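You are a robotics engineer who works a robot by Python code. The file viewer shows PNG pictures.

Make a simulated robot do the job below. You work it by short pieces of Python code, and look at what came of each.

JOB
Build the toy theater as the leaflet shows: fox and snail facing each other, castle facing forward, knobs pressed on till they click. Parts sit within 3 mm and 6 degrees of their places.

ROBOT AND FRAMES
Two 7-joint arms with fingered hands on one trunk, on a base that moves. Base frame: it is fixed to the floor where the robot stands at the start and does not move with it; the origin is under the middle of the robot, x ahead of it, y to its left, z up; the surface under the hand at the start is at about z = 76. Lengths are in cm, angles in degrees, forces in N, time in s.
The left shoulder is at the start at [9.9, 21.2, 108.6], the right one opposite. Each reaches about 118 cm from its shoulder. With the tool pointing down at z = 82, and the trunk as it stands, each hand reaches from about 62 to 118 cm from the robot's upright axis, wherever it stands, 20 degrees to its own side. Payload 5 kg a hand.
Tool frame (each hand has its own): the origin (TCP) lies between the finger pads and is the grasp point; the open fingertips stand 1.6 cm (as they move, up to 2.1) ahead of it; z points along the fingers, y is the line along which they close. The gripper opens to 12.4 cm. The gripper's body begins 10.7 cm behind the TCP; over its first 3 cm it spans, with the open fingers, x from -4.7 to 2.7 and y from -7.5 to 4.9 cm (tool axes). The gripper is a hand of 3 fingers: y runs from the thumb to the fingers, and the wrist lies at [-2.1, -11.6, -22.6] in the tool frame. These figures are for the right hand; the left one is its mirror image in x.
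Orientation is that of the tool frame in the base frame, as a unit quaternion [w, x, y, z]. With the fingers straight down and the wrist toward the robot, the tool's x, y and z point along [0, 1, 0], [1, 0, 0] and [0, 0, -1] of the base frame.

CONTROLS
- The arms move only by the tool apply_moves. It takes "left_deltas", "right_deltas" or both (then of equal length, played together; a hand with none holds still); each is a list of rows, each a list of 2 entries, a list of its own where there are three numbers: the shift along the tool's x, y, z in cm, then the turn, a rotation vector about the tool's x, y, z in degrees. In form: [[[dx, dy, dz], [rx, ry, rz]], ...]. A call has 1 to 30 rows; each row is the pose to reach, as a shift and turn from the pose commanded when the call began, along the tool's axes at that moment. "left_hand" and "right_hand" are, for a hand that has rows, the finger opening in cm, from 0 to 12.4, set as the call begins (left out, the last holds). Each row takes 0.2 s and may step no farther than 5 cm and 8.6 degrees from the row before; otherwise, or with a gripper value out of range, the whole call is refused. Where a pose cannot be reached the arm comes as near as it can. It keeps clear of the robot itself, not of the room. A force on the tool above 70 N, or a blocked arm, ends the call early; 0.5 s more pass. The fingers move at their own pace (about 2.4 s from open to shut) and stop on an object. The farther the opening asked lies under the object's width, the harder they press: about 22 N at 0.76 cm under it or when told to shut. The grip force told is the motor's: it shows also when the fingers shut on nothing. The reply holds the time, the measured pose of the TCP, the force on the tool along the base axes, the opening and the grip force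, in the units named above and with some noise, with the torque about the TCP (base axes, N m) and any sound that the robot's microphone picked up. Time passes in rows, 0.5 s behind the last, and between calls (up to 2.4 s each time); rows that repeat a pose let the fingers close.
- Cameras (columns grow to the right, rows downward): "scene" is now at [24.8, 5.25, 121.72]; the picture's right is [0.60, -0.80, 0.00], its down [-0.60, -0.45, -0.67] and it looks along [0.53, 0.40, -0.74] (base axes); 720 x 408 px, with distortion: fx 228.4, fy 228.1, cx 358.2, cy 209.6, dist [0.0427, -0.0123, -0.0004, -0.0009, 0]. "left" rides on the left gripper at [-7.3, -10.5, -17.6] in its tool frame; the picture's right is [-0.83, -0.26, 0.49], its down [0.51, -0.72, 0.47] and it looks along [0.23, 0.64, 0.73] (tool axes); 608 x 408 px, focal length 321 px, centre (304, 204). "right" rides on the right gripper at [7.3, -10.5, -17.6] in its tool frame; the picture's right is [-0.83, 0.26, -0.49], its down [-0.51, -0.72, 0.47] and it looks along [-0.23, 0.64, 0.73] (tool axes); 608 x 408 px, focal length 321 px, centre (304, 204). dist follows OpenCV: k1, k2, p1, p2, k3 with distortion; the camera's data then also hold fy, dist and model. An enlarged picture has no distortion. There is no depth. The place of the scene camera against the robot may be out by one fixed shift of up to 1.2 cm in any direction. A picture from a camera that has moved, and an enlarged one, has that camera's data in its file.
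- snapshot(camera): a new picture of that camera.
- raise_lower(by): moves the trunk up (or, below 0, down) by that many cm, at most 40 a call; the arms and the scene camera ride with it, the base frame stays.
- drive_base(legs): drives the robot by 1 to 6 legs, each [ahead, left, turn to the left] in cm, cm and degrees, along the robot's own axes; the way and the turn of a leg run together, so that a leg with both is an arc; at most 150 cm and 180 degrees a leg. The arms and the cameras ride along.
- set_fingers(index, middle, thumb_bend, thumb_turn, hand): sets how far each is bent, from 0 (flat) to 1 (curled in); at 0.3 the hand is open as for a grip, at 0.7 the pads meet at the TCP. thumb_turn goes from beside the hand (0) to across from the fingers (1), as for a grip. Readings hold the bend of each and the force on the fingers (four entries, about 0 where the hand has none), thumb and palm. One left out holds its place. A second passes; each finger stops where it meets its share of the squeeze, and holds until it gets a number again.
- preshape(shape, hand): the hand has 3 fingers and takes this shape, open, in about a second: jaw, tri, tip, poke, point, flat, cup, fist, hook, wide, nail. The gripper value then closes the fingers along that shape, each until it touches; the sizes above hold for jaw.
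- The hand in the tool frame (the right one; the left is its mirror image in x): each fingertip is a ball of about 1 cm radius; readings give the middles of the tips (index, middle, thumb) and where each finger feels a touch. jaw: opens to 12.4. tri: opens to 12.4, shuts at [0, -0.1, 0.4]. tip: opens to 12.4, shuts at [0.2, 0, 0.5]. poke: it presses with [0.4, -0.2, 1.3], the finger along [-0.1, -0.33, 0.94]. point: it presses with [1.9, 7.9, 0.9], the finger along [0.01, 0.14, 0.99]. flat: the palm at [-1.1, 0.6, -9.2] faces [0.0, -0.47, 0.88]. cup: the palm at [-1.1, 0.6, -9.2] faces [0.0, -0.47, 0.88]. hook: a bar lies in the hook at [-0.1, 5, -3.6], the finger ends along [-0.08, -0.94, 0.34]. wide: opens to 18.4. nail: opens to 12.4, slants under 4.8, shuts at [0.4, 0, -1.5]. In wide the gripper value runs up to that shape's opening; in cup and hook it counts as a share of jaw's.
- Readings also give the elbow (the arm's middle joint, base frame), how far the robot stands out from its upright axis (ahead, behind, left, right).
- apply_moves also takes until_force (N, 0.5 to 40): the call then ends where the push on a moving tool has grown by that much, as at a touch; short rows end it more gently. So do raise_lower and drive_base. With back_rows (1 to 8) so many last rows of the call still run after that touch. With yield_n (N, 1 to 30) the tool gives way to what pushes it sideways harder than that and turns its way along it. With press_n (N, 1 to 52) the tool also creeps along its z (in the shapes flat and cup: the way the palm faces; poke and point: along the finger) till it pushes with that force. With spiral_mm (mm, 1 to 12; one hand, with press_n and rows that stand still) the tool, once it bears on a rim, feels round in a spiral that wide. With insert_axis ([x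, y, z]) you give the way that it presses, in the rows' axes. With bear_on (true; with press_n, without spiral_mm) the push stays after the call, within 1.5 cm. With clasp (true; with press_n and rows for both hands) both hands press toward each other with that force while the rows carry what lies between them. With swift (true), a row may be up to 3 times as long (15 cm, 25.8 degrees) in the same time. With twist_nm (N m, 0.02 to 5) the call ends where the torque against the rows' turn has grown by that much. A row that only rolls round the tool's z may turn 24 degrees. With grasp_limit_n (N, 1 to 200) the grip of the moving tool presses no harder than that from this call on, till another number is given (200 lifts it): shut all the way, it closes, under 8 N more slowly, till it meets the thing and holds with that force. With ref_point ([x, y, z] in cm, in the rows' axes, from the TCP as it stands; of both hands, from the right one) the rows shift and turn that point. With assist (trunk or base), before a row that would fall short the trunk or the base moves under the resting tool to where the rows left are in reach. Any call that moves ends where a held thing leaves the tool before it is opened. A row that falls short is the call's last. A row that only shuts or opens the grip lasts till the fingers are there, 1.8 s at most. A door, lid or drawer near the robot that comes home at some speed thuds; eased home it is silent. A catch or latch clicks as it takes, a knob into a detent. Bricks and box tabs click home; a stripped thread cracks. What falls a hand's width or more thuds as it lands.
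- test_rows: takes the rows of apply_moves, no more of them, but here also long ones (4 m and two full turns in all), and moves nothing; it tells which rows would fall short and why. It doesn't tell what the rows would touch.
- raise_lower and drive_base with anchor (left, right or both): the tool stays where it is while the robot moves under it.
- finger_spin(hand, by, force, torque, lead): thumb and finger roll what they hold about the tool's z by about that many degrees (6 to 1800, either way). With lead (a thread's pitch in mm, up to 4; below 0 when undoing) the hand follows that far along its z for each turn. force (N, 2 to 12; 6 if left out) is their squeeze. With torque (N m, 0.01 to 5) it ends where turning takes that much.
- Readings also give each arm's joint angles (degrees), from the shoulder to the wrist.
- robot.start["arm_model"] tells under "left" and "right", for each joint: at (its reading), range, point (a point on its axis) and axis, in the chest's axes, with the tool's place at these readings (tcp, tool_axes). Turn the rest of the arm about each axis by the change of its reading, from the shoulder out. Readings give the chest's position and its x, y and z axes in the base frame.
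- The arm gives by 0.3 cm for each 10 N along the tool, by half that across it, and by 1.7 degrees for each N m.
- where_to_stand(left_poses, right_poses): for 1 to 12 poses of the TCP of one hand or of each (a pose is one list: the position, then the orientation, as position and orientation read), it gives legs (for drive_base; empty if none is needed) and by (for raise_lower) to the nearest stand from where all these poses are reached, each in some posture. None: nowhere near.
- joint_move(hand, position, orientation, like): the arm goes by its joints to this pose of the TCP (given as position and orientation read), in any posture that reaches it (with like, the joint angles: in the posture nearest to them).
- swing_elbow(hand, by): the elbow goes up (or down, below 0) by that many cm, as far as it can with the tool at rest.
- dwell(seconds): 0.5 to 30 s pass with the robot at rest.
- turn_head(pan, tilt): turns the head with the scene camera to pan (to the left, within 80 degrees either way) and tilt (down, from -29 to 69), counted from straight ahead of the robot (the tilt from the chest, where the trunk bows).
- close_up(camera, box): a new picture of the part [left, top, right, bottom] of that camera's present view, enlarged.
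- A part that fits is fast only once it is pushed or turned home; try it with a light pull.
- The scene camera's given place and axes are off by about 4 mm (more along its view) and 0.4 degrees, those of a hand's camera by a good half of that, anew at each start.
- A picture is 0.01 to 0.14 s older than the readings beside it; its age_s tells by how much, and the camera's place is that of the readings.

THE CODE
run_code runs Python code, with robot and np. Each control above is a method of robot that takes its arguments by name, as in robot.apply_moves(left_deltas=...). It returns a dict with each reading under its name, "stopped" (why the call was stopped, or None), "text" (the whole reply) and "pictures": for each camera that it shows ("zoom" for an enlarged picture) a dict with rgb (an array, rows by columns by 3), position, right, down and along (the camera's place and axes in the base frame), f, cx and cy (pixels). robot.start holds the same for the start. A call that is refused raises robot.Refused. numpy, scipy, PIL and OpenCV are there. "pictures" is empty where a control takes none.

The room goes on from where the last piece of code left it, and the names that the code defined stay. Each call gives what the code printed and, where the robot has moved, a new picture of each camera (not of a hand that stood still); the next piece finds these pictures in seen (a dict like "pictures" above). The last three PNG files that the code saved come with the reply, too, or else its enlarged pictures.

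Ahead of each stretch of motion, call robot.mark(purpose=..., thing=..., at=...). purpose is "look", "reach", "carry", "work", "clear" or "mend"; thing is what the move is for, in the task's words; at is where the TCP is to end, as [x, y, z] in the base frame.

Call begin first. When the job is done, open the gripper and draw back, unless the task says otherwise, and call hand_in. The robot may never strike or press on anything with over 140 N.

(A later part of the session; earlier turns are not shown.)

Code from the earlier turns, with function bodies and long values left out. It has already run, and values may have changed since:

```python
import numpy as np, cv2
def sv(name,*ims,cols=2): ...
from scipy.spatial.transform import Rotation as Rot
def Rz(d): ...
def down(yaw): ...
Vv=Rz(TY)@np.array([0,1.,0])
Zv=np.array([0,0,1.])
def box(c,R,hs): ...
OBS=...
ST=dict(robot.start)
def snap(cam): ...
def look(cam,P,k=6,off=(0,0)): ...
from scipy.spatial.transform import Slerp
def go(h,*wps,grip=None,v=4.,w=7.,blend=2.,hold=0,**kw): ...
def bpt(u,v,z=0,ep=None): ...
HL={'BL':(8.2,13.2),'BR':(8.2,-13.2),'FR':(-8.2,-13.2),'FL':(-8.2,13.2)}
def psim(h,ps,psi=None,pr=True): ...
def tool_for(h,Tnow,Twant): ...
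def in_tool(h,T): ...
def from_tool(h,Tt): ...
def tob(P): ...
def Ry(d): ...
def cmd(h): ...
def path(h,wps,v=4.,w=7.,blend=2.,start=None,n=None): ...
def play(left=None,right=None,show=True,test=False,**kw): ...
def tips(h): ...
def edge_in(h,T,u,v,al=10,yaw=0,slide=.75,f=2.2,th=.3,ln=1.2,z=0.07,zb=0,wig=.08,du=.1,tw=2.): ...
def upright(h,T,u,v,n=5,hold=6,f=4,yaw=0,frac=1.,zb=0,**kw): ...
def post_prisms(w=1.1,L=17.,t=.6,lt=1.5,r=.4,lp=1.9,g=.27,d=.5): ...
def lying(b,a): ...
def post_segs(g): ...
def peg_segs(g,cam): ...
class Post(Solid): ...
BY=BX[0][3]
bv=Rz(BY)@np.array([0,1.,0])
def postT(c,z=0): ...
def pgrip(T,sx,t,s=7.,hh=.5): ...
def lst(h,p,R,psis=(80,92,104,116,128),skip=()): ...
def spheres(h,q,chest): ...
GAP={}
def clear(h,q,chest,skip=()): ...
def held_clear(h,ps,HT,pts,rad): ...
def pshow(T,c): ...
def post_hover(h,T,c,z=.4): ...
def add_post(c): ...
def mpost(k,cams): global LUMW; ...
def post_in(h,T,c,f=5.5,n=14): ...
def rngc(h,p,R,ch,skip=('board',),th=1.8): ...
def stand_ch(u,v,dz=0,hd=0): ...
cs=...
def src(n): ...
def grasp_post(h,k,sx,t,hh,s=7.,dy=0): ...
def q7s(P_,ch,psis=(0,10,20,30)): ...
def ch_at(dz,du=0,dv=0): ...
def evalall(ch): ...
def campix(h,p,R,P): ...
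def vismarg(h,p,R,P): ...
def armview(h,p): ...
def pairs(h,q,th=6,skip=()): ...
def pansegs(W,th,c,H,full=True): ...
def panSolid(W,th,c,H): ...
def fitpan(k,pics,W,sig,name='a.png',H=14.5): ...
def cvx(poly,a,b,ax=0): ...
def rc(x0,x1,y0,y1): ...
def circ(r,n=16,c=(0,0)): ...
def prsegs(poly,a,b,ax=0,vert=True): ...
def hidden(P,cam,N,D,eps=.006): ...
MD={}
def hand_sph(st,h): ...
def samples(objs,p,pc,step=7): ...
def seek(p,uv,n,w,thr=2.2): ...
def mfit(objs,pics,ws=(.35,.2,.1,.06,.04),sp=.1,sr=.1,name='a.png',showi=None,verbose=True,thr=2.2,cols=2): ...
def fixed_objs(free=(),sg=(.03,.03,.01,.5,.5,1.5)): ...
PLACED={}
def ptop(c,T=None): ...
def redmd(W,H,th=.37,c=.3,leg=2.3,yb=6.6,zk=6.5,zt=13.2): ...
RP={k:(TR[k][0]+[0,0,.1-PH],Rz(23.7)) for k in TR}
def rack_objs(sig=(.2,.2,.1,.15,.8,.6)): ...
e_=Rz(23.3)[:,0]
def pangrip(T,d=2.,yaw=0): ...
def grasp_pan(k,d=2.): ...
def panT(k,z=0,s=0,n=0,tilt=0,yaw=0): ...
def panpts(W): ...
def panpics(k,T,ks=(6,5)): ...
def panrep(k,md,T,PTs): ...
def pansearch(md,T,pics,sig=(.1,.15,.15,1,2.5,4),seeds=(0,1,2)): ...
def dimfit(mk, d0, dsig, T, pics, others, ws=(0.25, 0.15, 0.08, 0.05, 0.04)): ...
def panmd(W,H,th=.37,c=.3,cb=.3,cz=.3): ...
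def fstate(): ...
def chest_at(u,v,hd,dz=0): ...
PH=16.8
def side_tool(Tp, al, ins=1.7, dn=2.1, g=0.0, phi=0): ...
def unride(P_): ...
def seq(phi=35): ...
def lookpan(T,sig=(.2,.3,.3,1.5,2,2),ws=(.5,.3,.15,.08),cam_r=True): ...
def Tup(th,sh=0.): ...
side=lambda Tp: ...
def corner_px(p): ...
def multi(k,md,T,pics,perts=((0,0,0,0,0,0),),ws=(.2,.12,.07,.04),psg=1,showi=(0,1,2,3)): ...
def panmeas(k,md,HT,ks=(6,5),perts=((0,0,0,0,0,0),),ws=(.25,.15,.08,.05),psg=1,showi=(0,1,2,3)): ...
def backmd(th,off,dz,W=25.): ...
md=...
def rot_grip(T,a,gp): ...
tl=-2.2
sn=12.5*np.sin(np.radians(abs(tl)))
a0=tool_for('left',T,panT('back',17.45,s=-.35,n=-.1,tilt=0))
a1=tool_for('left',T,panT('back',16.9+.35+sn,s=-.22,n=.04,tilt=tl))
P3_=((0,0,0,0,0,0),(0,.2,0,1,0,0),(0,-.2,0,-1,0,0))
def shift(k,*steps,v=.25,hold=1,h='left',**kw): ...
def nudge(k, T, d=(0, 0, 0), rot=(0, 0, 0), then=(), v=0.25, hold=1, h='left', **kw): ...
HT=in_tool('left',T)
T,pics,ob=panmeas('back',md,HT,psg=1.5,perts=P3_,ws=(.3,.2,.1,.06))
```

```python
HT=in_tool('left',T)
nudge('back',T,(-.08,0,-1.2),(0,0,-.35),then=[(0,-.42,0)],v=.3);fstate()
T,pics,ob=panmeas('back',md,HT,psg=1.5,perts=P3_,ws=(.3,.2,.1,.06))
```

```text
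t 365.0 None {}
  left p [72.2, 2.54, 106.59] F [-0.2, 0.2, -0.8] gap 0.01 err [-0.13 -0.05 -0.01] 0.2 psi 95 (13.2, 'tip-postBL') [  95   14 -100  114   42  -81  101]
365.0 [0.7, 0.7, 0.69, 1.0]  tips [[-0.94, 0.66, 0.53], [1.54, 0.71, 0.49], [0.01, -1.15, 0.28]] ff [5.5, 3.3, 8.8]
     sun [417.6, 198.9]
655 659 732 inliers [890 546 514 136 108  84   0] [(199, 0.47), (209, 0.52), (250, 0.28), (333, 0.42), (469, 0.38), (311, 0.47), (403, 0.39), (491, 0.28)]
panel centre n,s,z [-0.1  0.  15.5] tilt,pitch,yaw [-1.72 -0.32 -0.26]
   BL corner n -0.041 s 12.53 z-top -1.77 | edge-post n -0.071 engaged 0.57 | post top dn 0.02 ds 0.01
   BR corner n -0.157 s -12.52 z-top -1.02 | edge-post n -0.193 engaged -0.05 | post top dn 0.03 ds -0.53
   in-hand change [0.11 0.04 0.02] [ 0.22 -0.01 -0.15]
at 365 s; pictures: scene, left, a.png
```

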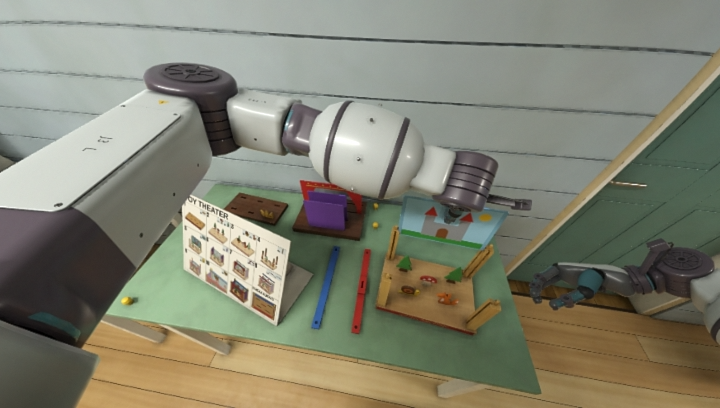

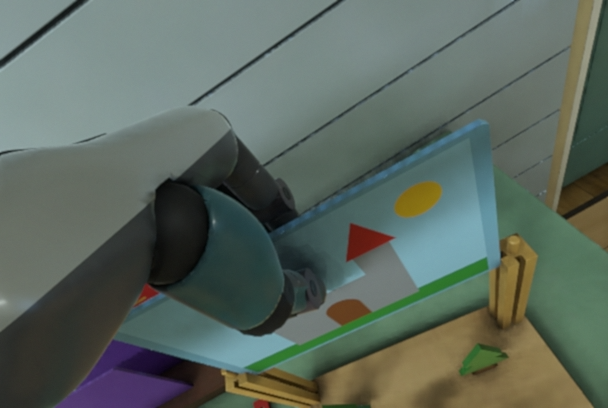

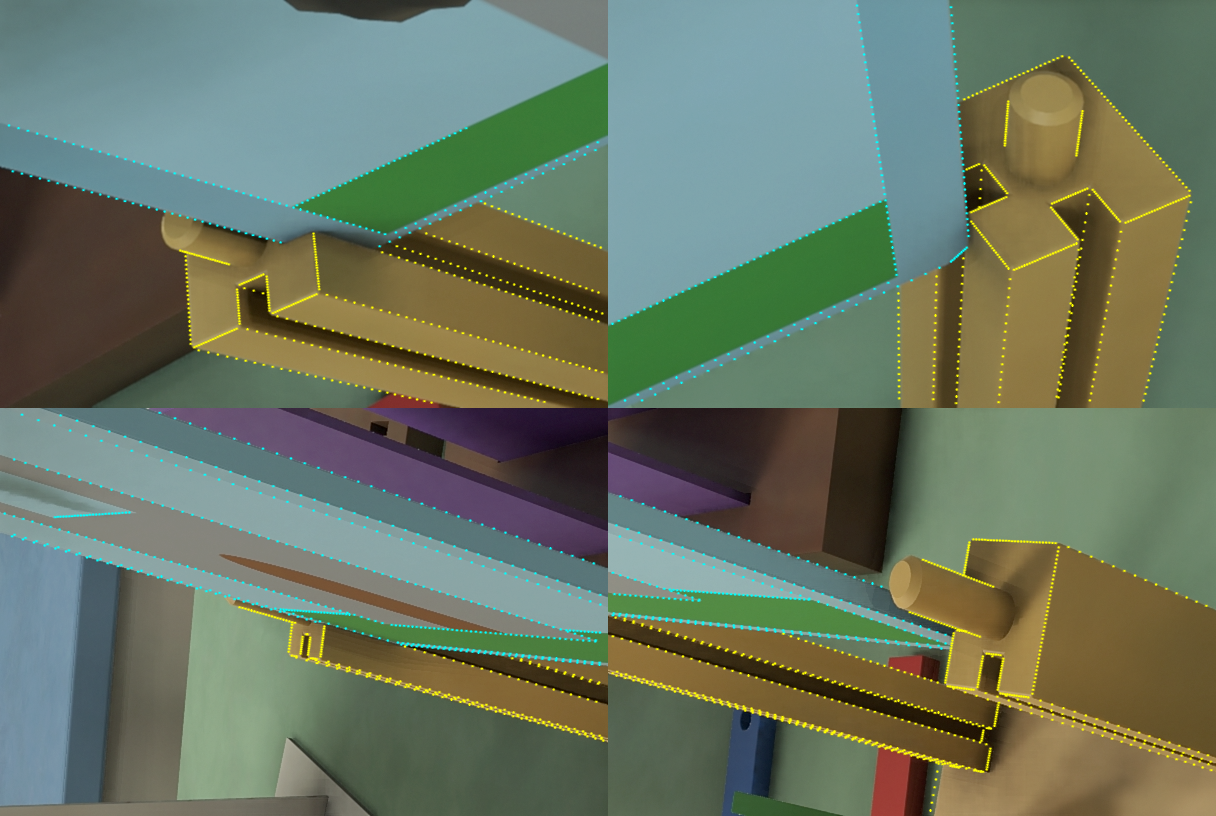

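```python
HT=in_tool('left',T)
nudge('back',T,(.3,0,-.05),v=.12);fstate()
T,pics,ob=panmeas('back',md,HT,psg=1.5,perts=P3_,ws=(.3,.2,.1,.06))
```

```text
t 366.2 None {}
  left p [72.54, 2.54, 106.39] F [0.3, 0.1, -0.2] gap 0.01 err [-0.03 -0.13 -0.15] 0.1 psi 95 (13.1, 'tip-postBL') [  95   14 -100  114   42  -81  100]
366.2 [0.7, 0.7, 0.69, 1.0]  tips [[-0.94, 0.66, 0.53], [1.54, 0.71, 0.49], [-0.14, -1.14, 0.29]] ff [5.4, 2.9, 8.5]
     sun [417.1, 197.7]
890 888 890 inliers [878 564 503 135 105  84   0] [(209, 0.4), (196, 0.51), (250, 0.31), (331, 0.4), (468, 0.35), (308, 0.5), (409, 0.38), (480, 0.27)]
panel centre n,s,z [ 0.08 -0.02 15.4 ] tilt,pitch,yaw [-1.96  0.26  0.1 ]
   BL corner n 0.056 s 12.50 z-top -1.93 | edge-post n 0.047 engaged 0.54 | post top dn 0.02 ds 0.02
   BR corner n 0.100 s -12.54 z-top -1.07 | edge-post n 0.068 engaged 0.45 | post top dn 0.04 ds -0.06
   in-hand change [-0.13  0.09  0.1 ] [-0.17  0.48  0.28]
at 366 s; pictures: scene, a.png
```

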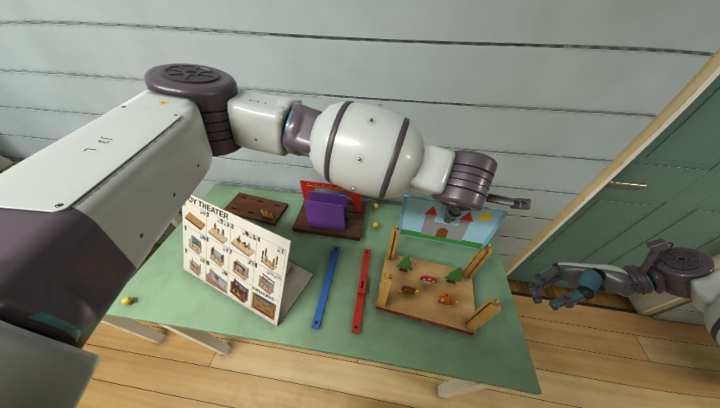

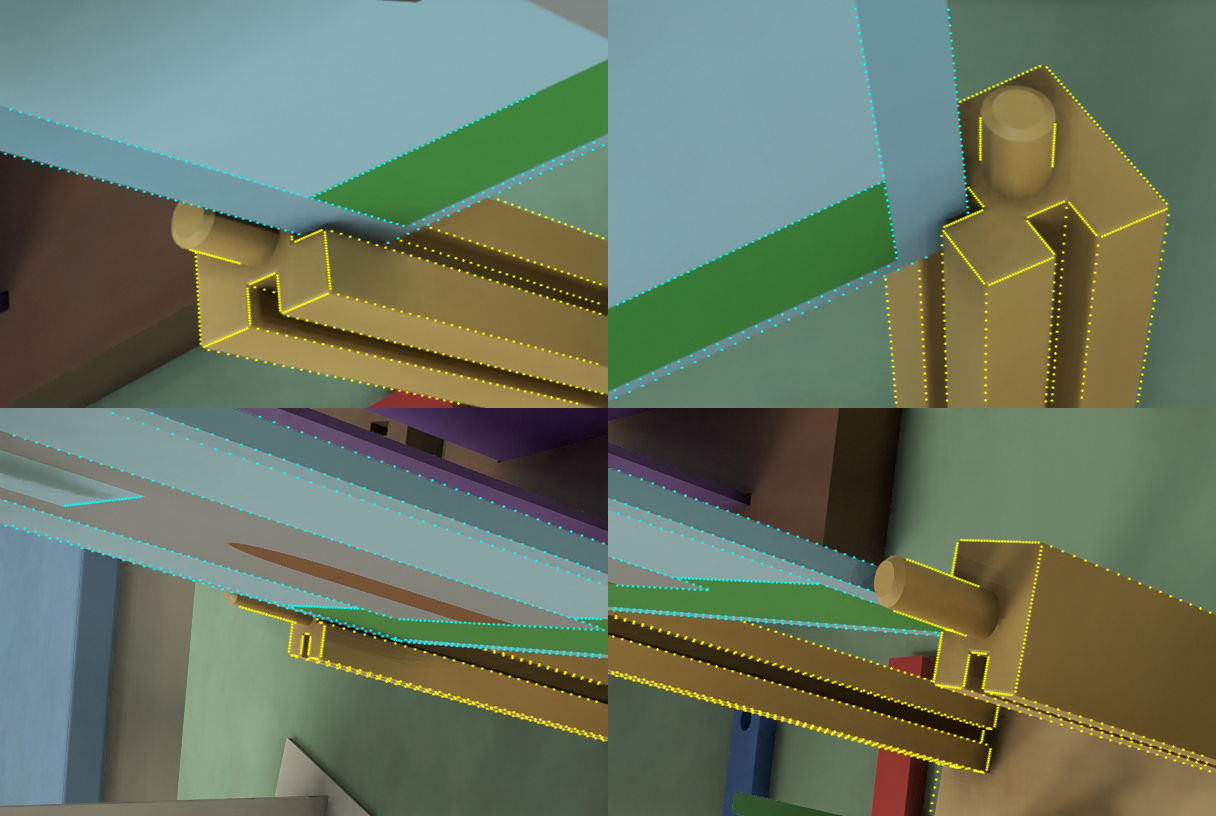

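```python
def pan_down(k,T,z1=12.5):
    a1=tool_for('left',T,panT(k,z1,n=.02));a2=tool_for('left',T,panT(k,1.,n=0));a3=tool_for('left',T,panT(k,-.25,n=0))
    r=go('left',a1+(.9,),a2+(1.5,),w=1,blend=1.)
    r=go('left',a3+(.3,),blend=1.,until_force=2.5);tips('left');print('bottom at',tob(from_tool('left',HT)[0]))
HT=in_tool('left',T);pan_down('back',T)
def seated(k,md,showi=(0,1,2,3)):
    T=panT(k,0.02);pics=[look('scene',T[0]+8*Zv,5.5),snap('left'),snap('right'),look('right',T[0]+8*Zv,2.5),look('scene',bpt(0,0,8),3.5)]
    ob=[dict(n='p',md=md,T=T,sig=(.1,.1,.3,.5,.5,.5))]+fixed_objs(free=HL);mfit(ob,pics,ws=(.3,.15,.08,.05),showi=showi,sp=.13,sr=.13);panrep(k,md,ob[0]['T'],{o['n']:o['T'] for o in ob[1:5]});print([ptop(o['n'],o['T']) for o in ob[1:5]]);return ob[0]['T']
Ts=seated('back',md)
```

```text
t 369.2 None {}
  left p [72.25, 2.0, 91.93] F [-0.2, 0.2, -1.1] gap 0.01 err [-0.29 -0.13 -0.07] 0.4 psi 94 (6.0, 'tip-treeR') [  86   10 -109  107   30  -77  104]
t 371.3 stopped in row 6 (left hand): the force on the tool changed by as much as was asked; the commanded pose now lies on the row's line, as far along as the tool got {}
  left p [72.65, 2.05, 90.8] F [0.5, 1.0, 0.0] gap 0.01 err [ 0.11 -0.08  0.05] 0.5 psi 94 (5.8, 'tip-treeR') [  85   10 -109  106   30  -76  104]
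  tips [[-0.94, 0.66, 0.53], [1.54, 0.71, 0.49], [-0.14, -1.14, 0.29]] ff [5.4, 3.1, 8.5]
bottom at [ 8.24 -0.21 -0.19]
inliers [324 158 367 141 134  90   0] [(221, 0.2), (283, 0.36), (301, 0.43), (250, 0.26), (294, 0.22)]
panel centre n,s,z [ 0.07 -0.1   0.02] tilt,pitch,yaw [ 0.31 -0.04  0.19]
   BL corner n 0.024 s 12.43 z-top -16.82 | edge-post n -0.077 engaged 0.31 | post top dn 0.09 ds 0.03
   BR corner n 0.107 s -12.63 z-top -16.95 | edge-post n 0.063 engaged 0.66 | post top dn 0.03 ds -0.06
[(array([0.09, 0.03, 0.01]), 0.6), (array([ 0.03, -0.06, -0.  ]), 0.3), (array([ 0.03, -0.01,  0.  ]), -0.0), (array([ 0.02, -0.02,  0.  ]), -1.2)]
at 371 s; pictures: scene, left, a.png
```

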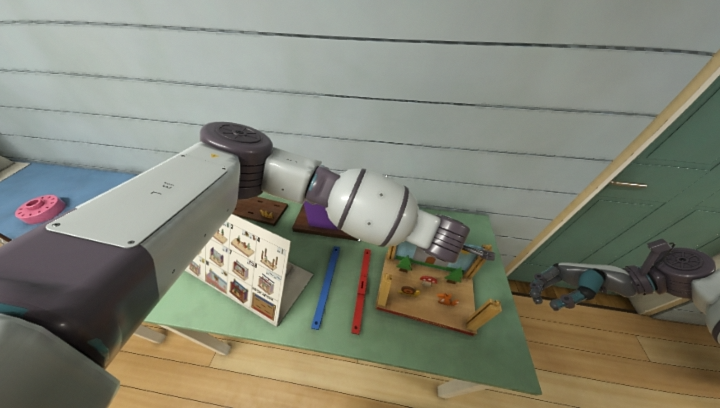

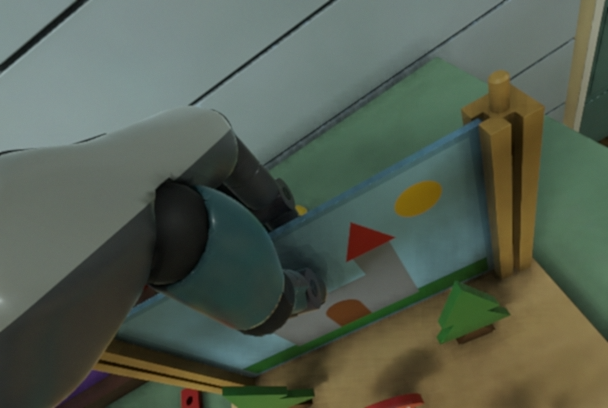

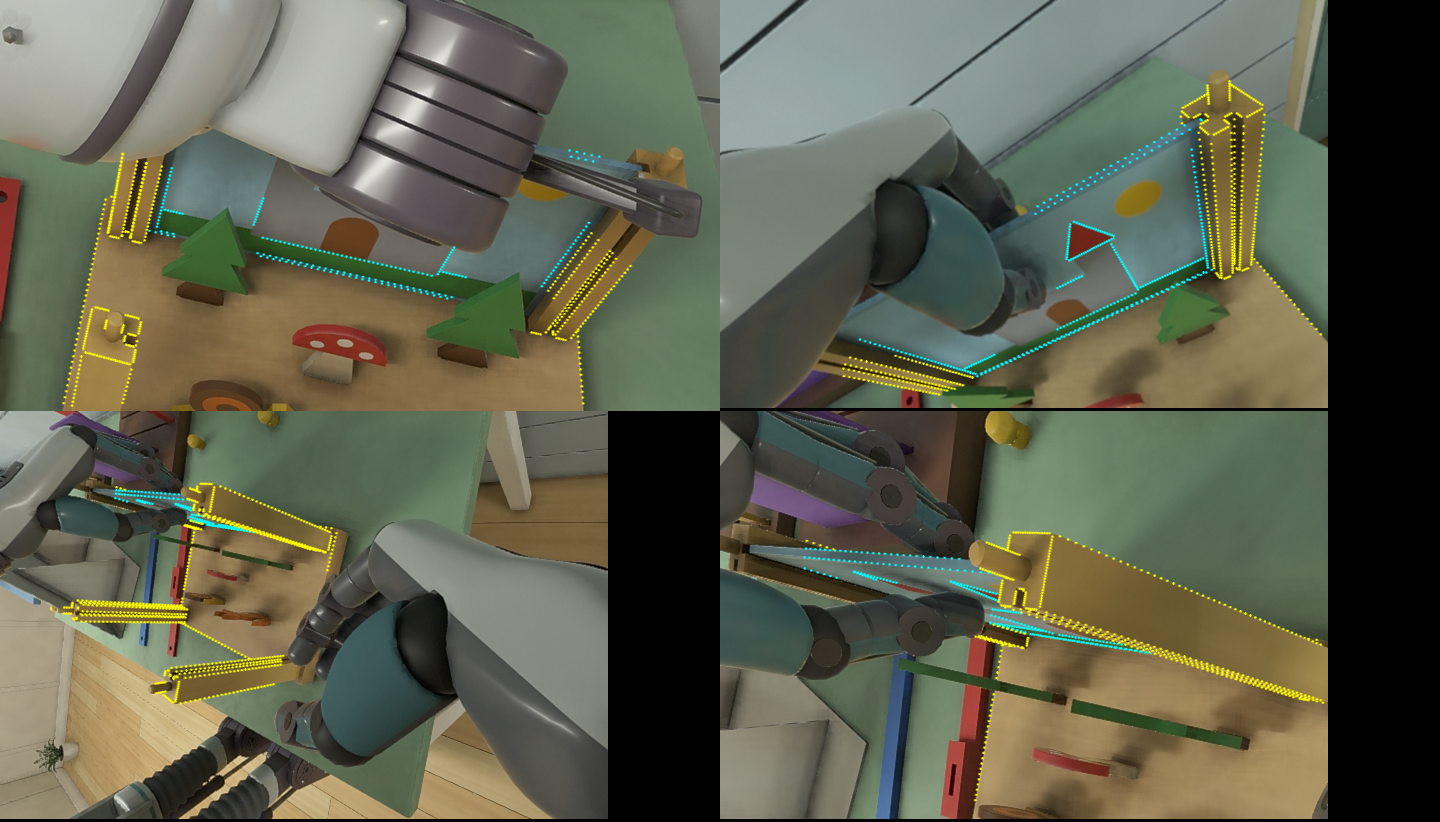

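```python
PLACED['back']=(MD['back'],panT('back',0.02));OBS['back']=box(bpt(8.2,0,8.4),Rz(BY),[.2,12.5,8.4])
MD['short']=panmd(15.04,PH,th=.39);MD['red']=redmd(25.04,PH,th=.39)
RP.pop('back')
def pangrip(T,d=2.,lam=0,dy=0):
    R=T[1]@Ry(-lam)@down(0);return T[0]+T[1]@[dy,-.3,PH-d],R
gP=pangrip(RP['pur1'],2.,14,-.1);print(gP[1][:,2]@Rz(23.3))
p,R=cmd('left');GAP['left']=1.5
pl_=[(p,R)]*2+path('left',[(p+7.5*Zv,R,2.5),(p+12*Zv+8*bv,R),(gP[0]+9*Zv-6*Vv,gP[1]),(gP[0]+5.5*Zv,gP[1],2.)],blend=2)
o_=psim('left',pl_[5:]);print([(int(x[0]),x[2][0],x[2][1]) for x in o_[::2]]);GAP.clear()
robot.mark(purpose='reach',thing='left side panel',at=gP[0].round(1).tolist())
if min(x[2][0] for x in o_[1:])>1.5:
    play(left=pl_,left_hand=1.5);tips('left')
    pics=[look('scene',RP['pur2'][0]+10*Zv,6),look('scene',bpt(0,10,8),3.5),snap('left'),look('left',cs['pur1'][1]-3*Zv+2*Vv,2.2),snap('right'),look('right',RP['pur2'][0]+10*Zv,4)]
    ob=rack_objs()+fixed_objs();mfit(ob,pics,ws=(.4,.25,.12,.06),showi=(0,2,3,5),sp=.12,sr=.12)
    for o_ in ob[:3]: print(o_['n'],o_['T'][0]+PH*o_['T'][1][:,2],Rot.from_matrix(o_['T'][1]).as_euler('xyz',degrees=True))
    print([np.round(p['dc'],2) for p in pics[::2]])
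```

```text
[ 0.24 -0.   -0.97]
unreach 0 min (1.2, 'tip-back') psi [94, 94, 94, 94, 94] end q [ 80.  54. -97. 115.  19. -58.  82.] marg 24
[(94, 1.2, 'tip-back'), (94, 4.7, 'tip-back'), (94, 3.0, 'tip-postBL'), (94, 6.6, 'tip-postBL'), (94, 7.4, 'tip-pan_pur1'), (94, 4.9, 'tip-pan_pur1'), (94, 3.0, 'tip-pan_pur1'), (94, 2.1, 'tip-pan_pur1')]
t 376.8 None {}
  left p [66.47, 42.36, 97.34] F [0.7, -0.7, 0.1] gap 1.4 err [-0.04  0.02  0.5 ] 0.6 psi 103 (2.5, 'tip-pan_pur1') [  93   52 -112  115   19  -55   91]
  tips [[-0.95, 1.71, 0.53], [1.54, 1.67, 0.51], [0.01, -1.9, 0.46]] ff [0.0, 0.0, 0.0]
inliers [240 191  86 182 134 127 103  51   0 219] [(134, 0.35), (460, 0.32), (89, 0.33), (108, 0.33), (426, 0.43), (312, 0.3)]
pur1 [66.47 42.7  93.34] [ 0.21  0.01 23.28]
pur2 [71.05 44.74 93.32] [-0.1   0.01 23.17]
red [75.96 46.89 93.28] [-0.06  1.07 23.08]
[array([-0.02,  0.06,  0.  , -0.04,  0.03, -0.01]), array([ 0.04,  0.05,  0.09,  0.07,  0.12, -0.16]), array([-0.14,  0.08,  0.12, -0.05, -0.08, -0.01])]
at 377 s; pictures: scene, left, a.png
```

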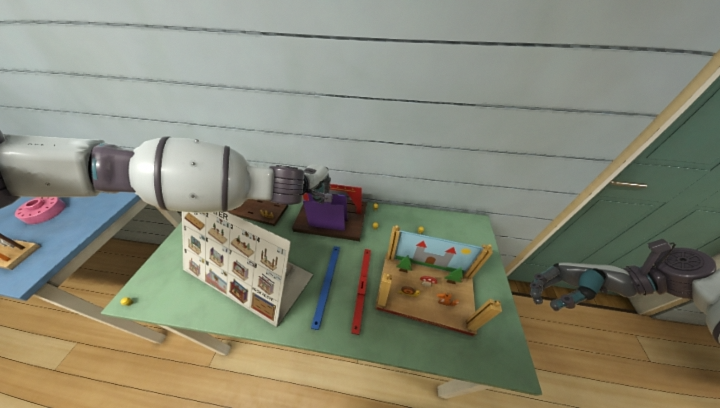

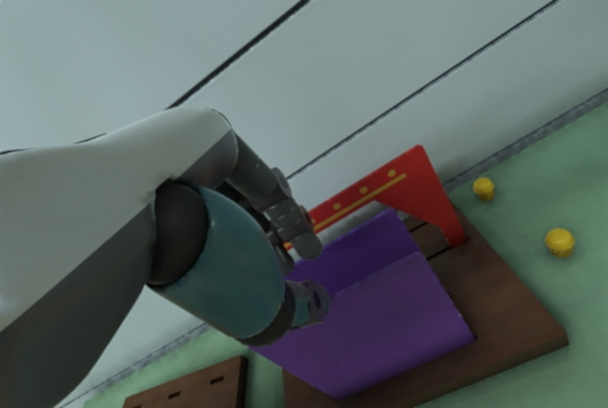

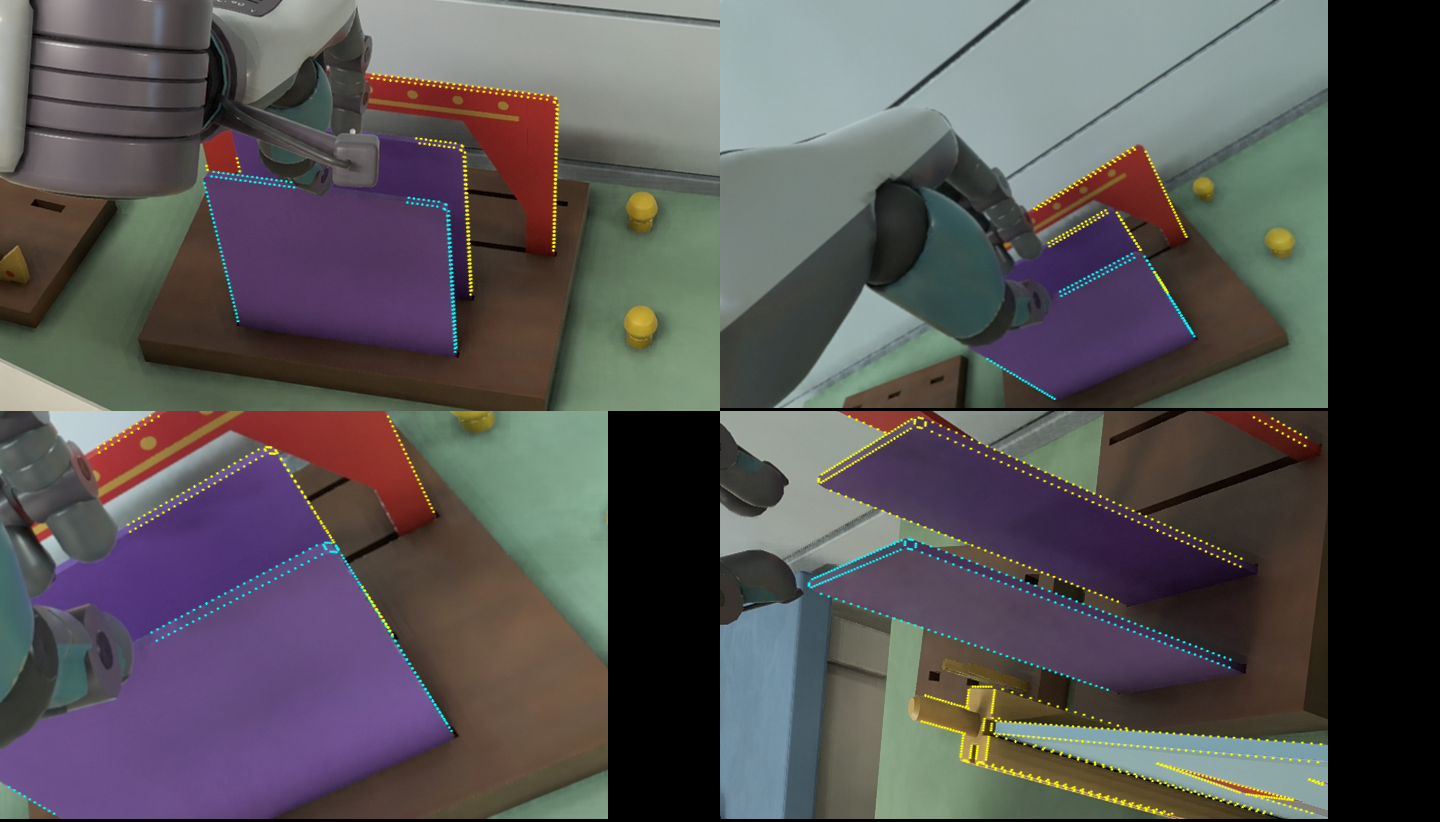

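```python
for o_ in ob[:3]: RP[o_['n']]=o_['T']
def grasp_pan(k,d=2.,lam=0,dy=0,lim=8.5):
    h='left';g=pangrip(RP[k],d,lam,dy)
    r=play(left=path(h,[(g[0]+(d+1.5)*Zv,g[1],1.5),g],v=.9,blend=1),until_force=2.5)
    pic=look('right',g[0]+2*Zv,5)
    if r['stopped']: sv('a.png',pic);return False
    r=play(left=[cmd(h)]*6,left_hand=0,grasp_limit_n=lim,show=False)
    if ST[h+'_grasp_force']<5: r=play(left=[cmd(h)]*3,show=False)
    tips(h);print(' F',ST[h+'_contact_force'],'gap',ST[h+'_finger_gap'],'gf',ST[h+'_grasp_force'],r.get('left_touch'));sv('a.png',pic,look('right',g[0]+2*Zv,5))
    return min(ST[h+'_finger forces'][i] for i in (0,1,4))>1.
print(grasp_pan('pur1',2.1,14,-.15))
```

```text
t 379.8 None {}
  left p [66.6, 42.25, 91.25] F [0.4, -1.1, 0.2] gap 1.4 err [ 0.15 -0.12  0.02] 0.3 psi 104 (-1.2, 'fing-pan_pur1') [  88   50 -113  111   12  -54   95]
  tips [[-0.89, 0.77, 0.51], [1.6, 0.87, 0.52], [0.02, -1.25, 0.28]] ff [5.1, 3.3, 8.4]
 F [0.3, -0.9, 0.1] gap 0.0 gf 8.2 [[-0.77, 0.09, 0.39], [1.58, 0.07, 0.32], [0.05, -0.32, 0.47]]
True
at 382 s; pictures: scene, left, a.png
```

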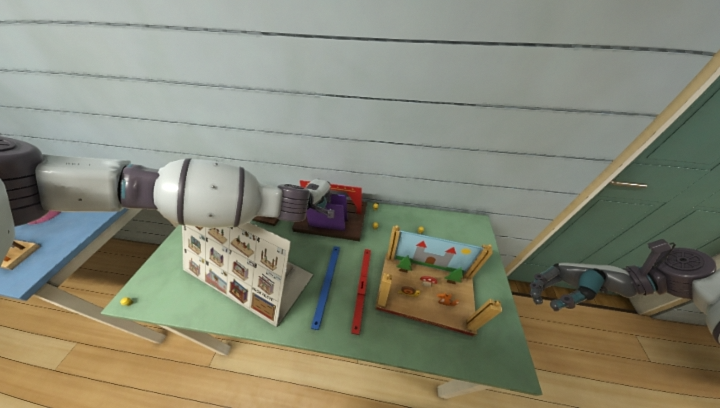

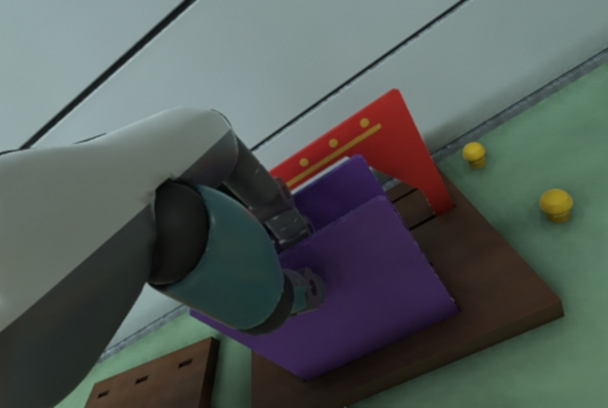

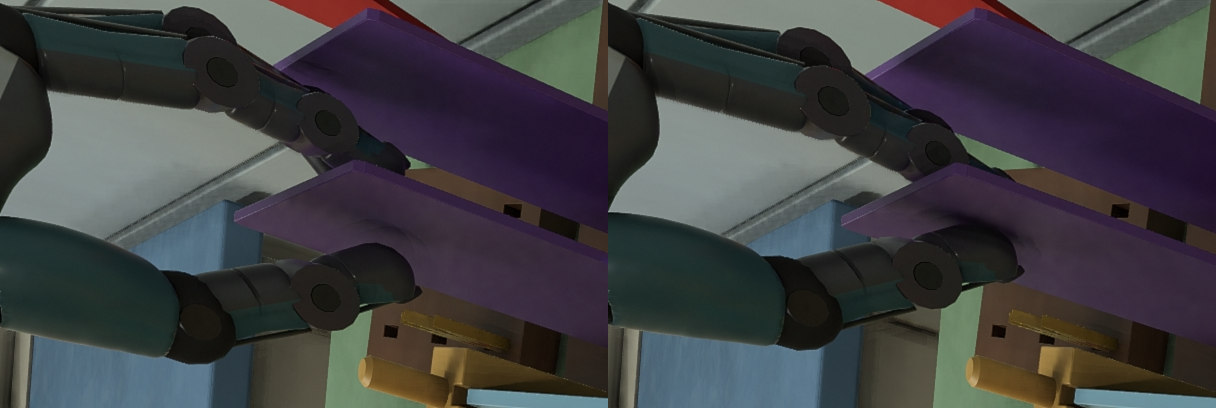

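```python
def carry_pan(k,slot,lam,md,zh=19.6):
    p,R=cmd('left');c=p+R@[0,-.2,.4];Rq=RP[k][1]@down(0)
    def at(f,dz): Rr=Slerp([0,1],Rot.from_matrix([R,Rq]))(f).as_matrix();return c+dz*Zv-Rr@[0,-.2,.4],Rr
    p1,R1=at(1,0);HT=(R1.T@(RP[k][0]-p1),R1.T@RP[k][1]);W=panT(slot,zh);Rt=W[1]@HT[1].T;pt=W[0]-Rt@HT[0];sl=Slerp([0,1],Rot.from_matrix([R1,Rt]))
    w=[at(.45,.5)+(.5,),at(1,1.4)+(.5,),at(1,4)+(1.5,),(np.r_[p1[:2]-4*e_[:2],p1[2]+17],sl(.08).as_matrix()),(np.r_[(p1*.6+pt*.4)[:2],pt[2]+1.6],sl(.55).as_matrix()),(pt+1.4*Zv,Rt),(pt,Rt,1.2)]
    OBS.pop('pan_'+k,None);ps=path('left',w,v=3.2,w=6,blend=2.);o_=psim('left',ps[3:]);hc=held_clear('left',ps[7:-2],HT,panpts(md['W']),.2);print(len(ps),hc)
    return ps,HT,hc
md=MD['short'];ps,HT,hc=carry_pan('pur1','L',14,md)
tx=play(left=ps[:30],test=True);print(tx)
```

```text
unreach 0 min (2.6, 'tip-pan_pur2') psi [106, 106, 106, 106, 106, 106, 106, 106] end q [ 112.   35. -109.  117.  114.  -41.  -30.] marg 25
27 (1.5, 'postBL', 17)
every row is in reach
left fingertips at the last pose, as now bent (base frame): [[59.3, 10.9, 112.6], [61.7, 11.6, 112.6], [59.6, 13.0, 112.8]]
at 382 s; pictures: scene
```

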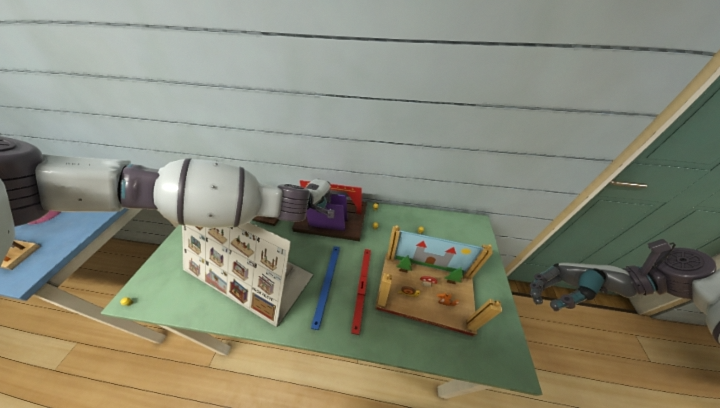

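```python
robot.mark(purpose='carry',thing='left side panel',at=bpt(0,13.2,PH-2).round(1).tolist())
play(left=ps[:8]);tips('left')
T=from_tool('left',HT);pics=[look('scene',T[0]+8*Zv,6),snap('left'),look('right',T[0]+8*Zv,3)]
def hand_fit(md,T,pics,others=()):
    best=None
    for yw in (-5,0,5):
      for pt in (0,3,6):
        g=np.array([0,0,PH-2.5]);R=T[1]@Rz(yw)@Ry(pt);ob=[dict(n='p',md=md,T=(T[0]+T[1]@g-R@g,R),sig=(.4,.15,.15,.7,1.5,2))]+list(others)
        n=mfit(ob,[dict(p) for p in pics],ws=(.4,.2,.1),name=None,verbose=False)[0]
        if best is None or n>best[0]: best=(n,ob)
    ob=best[1];mfit(ob,pics,ws=(.12,.06),showi=(0,1,2));return ob[0]['T']
T=hand_fit(md,T,pics);H2=in_tool('left',T);print('   in-hand change',(H2[0]-HT[0])@HT[1],Rot.from_matrix(HT[1].T@H2[1]).as_rotvec(degrees=True))
```

```text
t 384.0 None {}
  left p [64.53, 41.51, 102.15] F [-0.6, -0.2, -1.4] gap 0.0 err [-0.1   0.02 -0.11] 0.6 psi 106 (9.3, 'tip-pan_pur2') [ 105   52 -116  115   47  -53   73]
  tips [[-0.89, 0.77, 0.51], [1.54, 0.76, 0.52], [0.02, -1.17, 0.37]] ff [5.0, 2.8, 7.9]
inliers [173] [(88, 0.36), (50, 0.11), (54, 0.17)]
   in-hand change [-1.18 -0.18  0.11] [-0.86  4.09  0.39]
at 384 s; pictures: scene, left, a.png
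```

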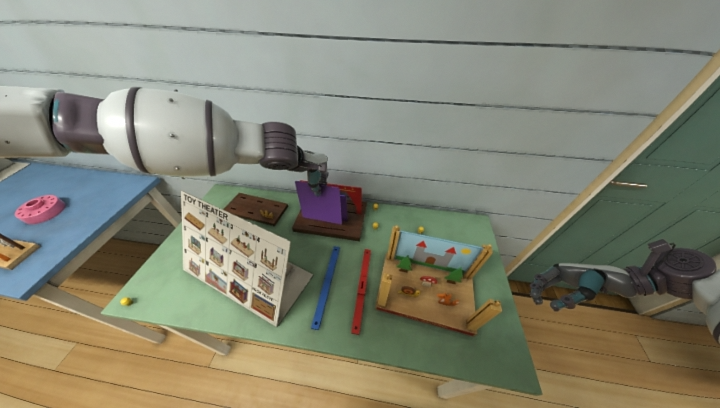

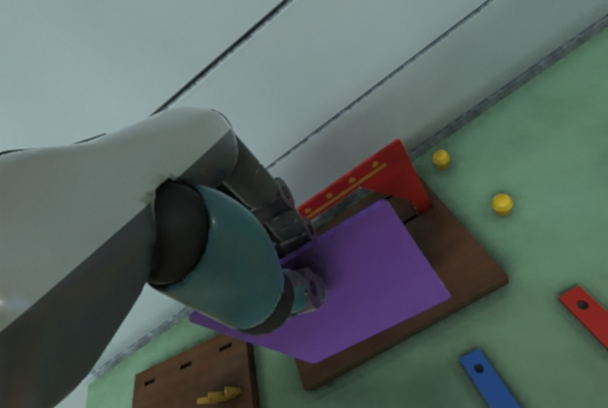

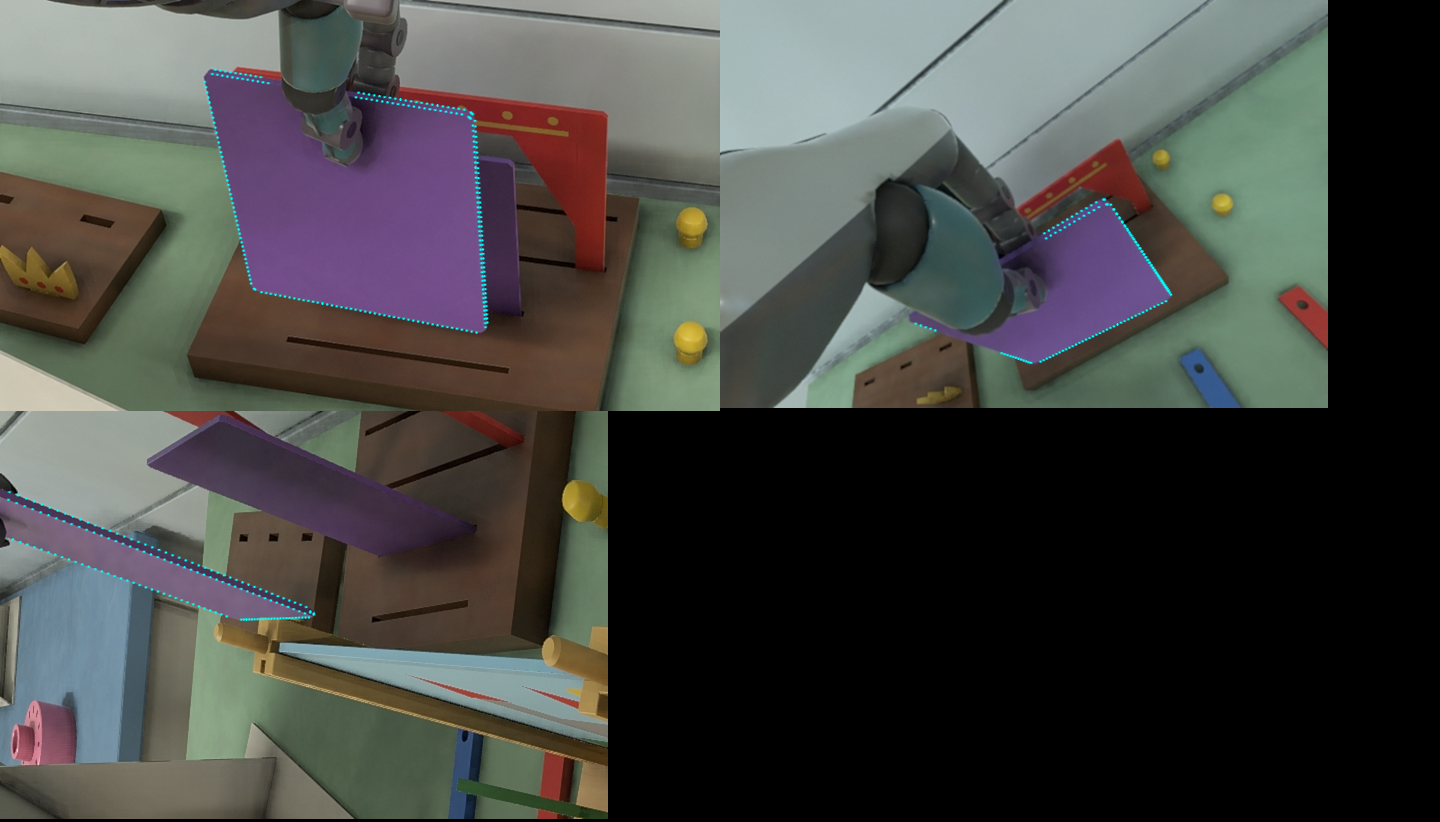

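```python
def to_hover(slot,T,md,tl,zc=2.45):
    sn=md['W']/2*np.sin(np.radians(abs(tl)));pl=tool_for('left',T,panT(slot,16.9+zc+sn,s=.1*np.sign(tl),tilt=tl));p,R=cmd('left');sl=Slerp([0,1],Rot.from_matrix([R,pl[1]]))
    w=[(np.r_[(p*.85+pl[0]*.15)[:2],pl[0][2]],sl(.15).as_matrix()),(np.r_[(p*.55+pl[0]*.45)[:2],pl[0][2]+1.8],sl(.55).as_matrix()),(pl[0]+1.5*Zv,pl[1]),pl+(1.2,)]
    ps=path('left',w,v=3.2,w=6,blend=2.);o_=psim('left',ps);hc=held_clear('left',ps[:-3],in_tool('left',T),panpts(md['W']),.2);print(len(ps),hc);return ps,hc
HT=H2;ps,hc=to_hover('L',T,md,-3.6)
if hc[0]>.8:
    play(left=ps+[ps[-1]]);tips('left')
    T,pics,ob=panmeas('L',md,HT,ks=(5,5),perts=((0,0,0,0,0,0),(.25,0,0,0,-1,0),(-.25,0,0,0,1,0)),showi=(0,1,2,4))
```

```text
unreach 0 min (10.0, 'tip-pan_pur2') psi [106, 106, 106, 106, 106, 106, 106] end q [ 112.   36. -110.  114.  123.  -40.  -38.] marg 25
20 (2.1, 'postBL', 16)
t 388.5 None {}
  left p [60.69, 12.03, 113.4] F [-0.3, -0.8, -0.2] gap 0.0 err [-0.11  0.06  0.03] 0.5 psi 98 (15.4, 'tip-postBL') [ 104   37 -101  114  116  -46  -33]
  tips [[-0.89, 0.77, 0.51], [1.68, 0.88, 0.57], [0.02, -1.17, 0.37]] ff [5.4, 2.9, 8.3]
246 133 246 inliers [247 359 135 189 388  46   0 374] [(209, 0.44), (166, 0.4), (173, 0.4), (146, 0.35), (306, 0.34), (227, 0.37), (400, 0.52), (451, 0.29)]
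panel centre n,s,z [-0.27 -0.36 19.7 ] tilt,pitch,yaw [-4.6   0.49 -0.41]
   BL corner n -0.215 s 7.13 z-top 2.20 | edge-post n -0.120 engaged 0.12 | post top dn -0.09 ds 0.01
   FL corner n -0.318 s -7.86 z-top 3.40 | edge-post n -0.237 engaged 0.82 | post top dn -0.08 ds -0.04
   in-hand change [-0.12 -0.06 -0.16] [-0.54  0.3  -0.42]
at 389 s; pictures: scene, left, a.png
```

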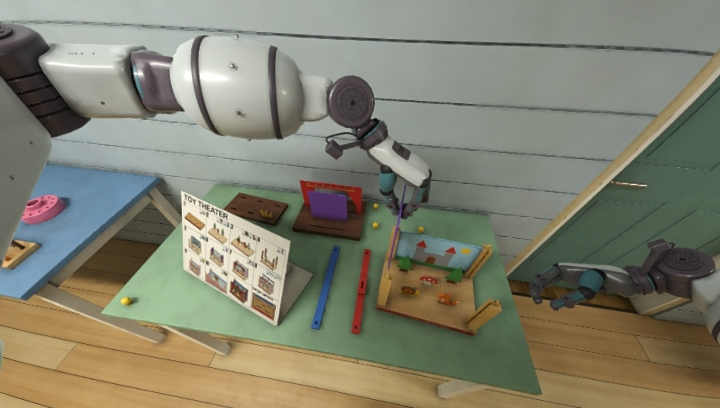

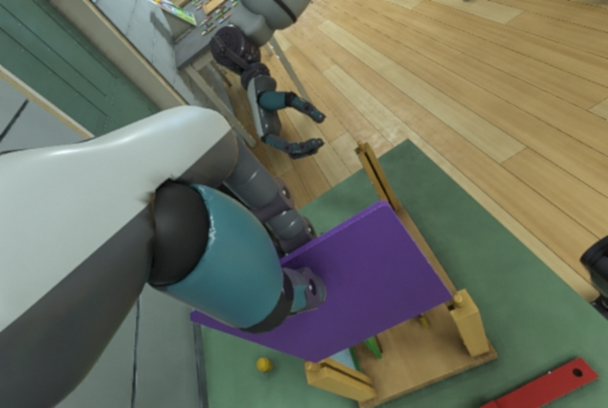

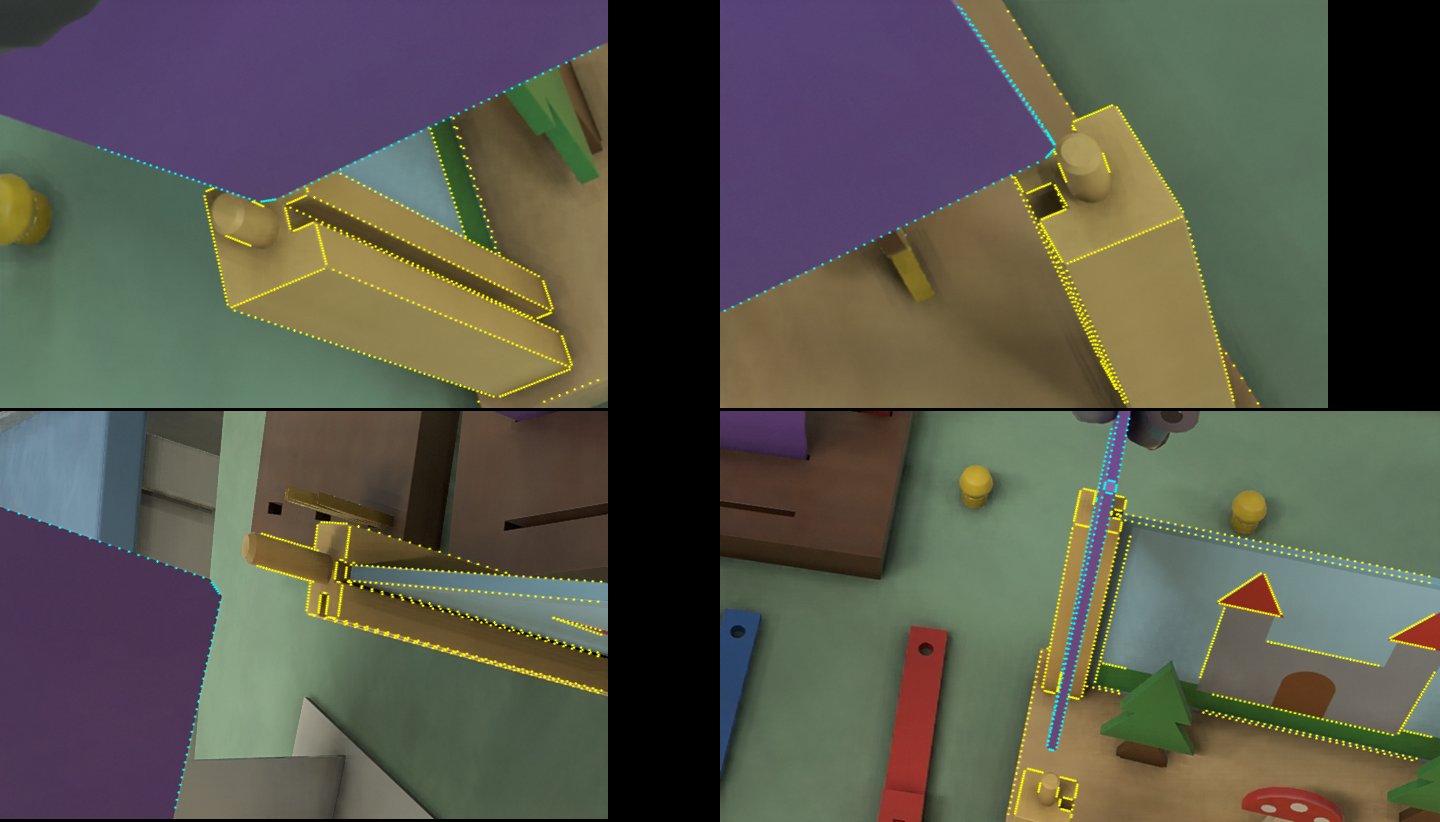

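```python
HT=in_tool('left',T);robot.mark(purpose='work',thing='left side panel',at=bpt(0,13.2,PH-2).round(1).tolist())
nudge('L',T,(.16,.06,-.15),(0,0,.45),then=[(0,0,-1.8),(0,0,-.85)],v=.45);tips('left')
P4_=((0,0,0,0,0,0),(0,.25,0,1,0,0),(0,-.25,0,-1,0,0))
T,pics,ob=panmeas('L',md,HT,ks=(5,5),psg=1.5,perts=P4_,ws=(.3,.2,.1,.06),showi=(0,1,2,4))
```

```text
t 390.4 None {}
  left p [60.97, 11.92, 110.49] F [-0.2, -0.2, -0.7] gap 0.0 err [ 0.1   0.06 -0.09] 0.5 psi 98 (12.8, 'tip-postBL') [ 101   37 -102  114  113  -45  -34]
  tips [[-0.89, 0.77, 0.51], [1.68, 0.88, 0.57], [0.02, -1.17, 0.37]] ff [5.4, 3.0, 8.4]
274 272 270 inliers [274 372 134 209 382  51   0 365] [(187, 0.53), (158, 0.32), (170, 0.32), (150, 0.4), (337, 0.33), (246, 0.44), (404, 0.51), (471, 0.3)]
panel centre n,s,z [-0.14 -0.31 16.79] tilt,pitch,yaw [-4.67  0.49 -0.39]
   BL corner n -0.093 s 7.18 z-top -0.73 | edge-post n 0.010 engaged 0.24 | post top dn -0.10 ds 0.01
   FL corner n -0.189 s -7.81 z-top 0.50 | edge-post n -0.117 engaged 0.77 | post top dn -0.07 ds -0.04
   in-hand change [-0.09 -0.14 -0.02] [ 0.07  0.1  -0.08]
at 390 s; pictures: scene, left, a.png
```

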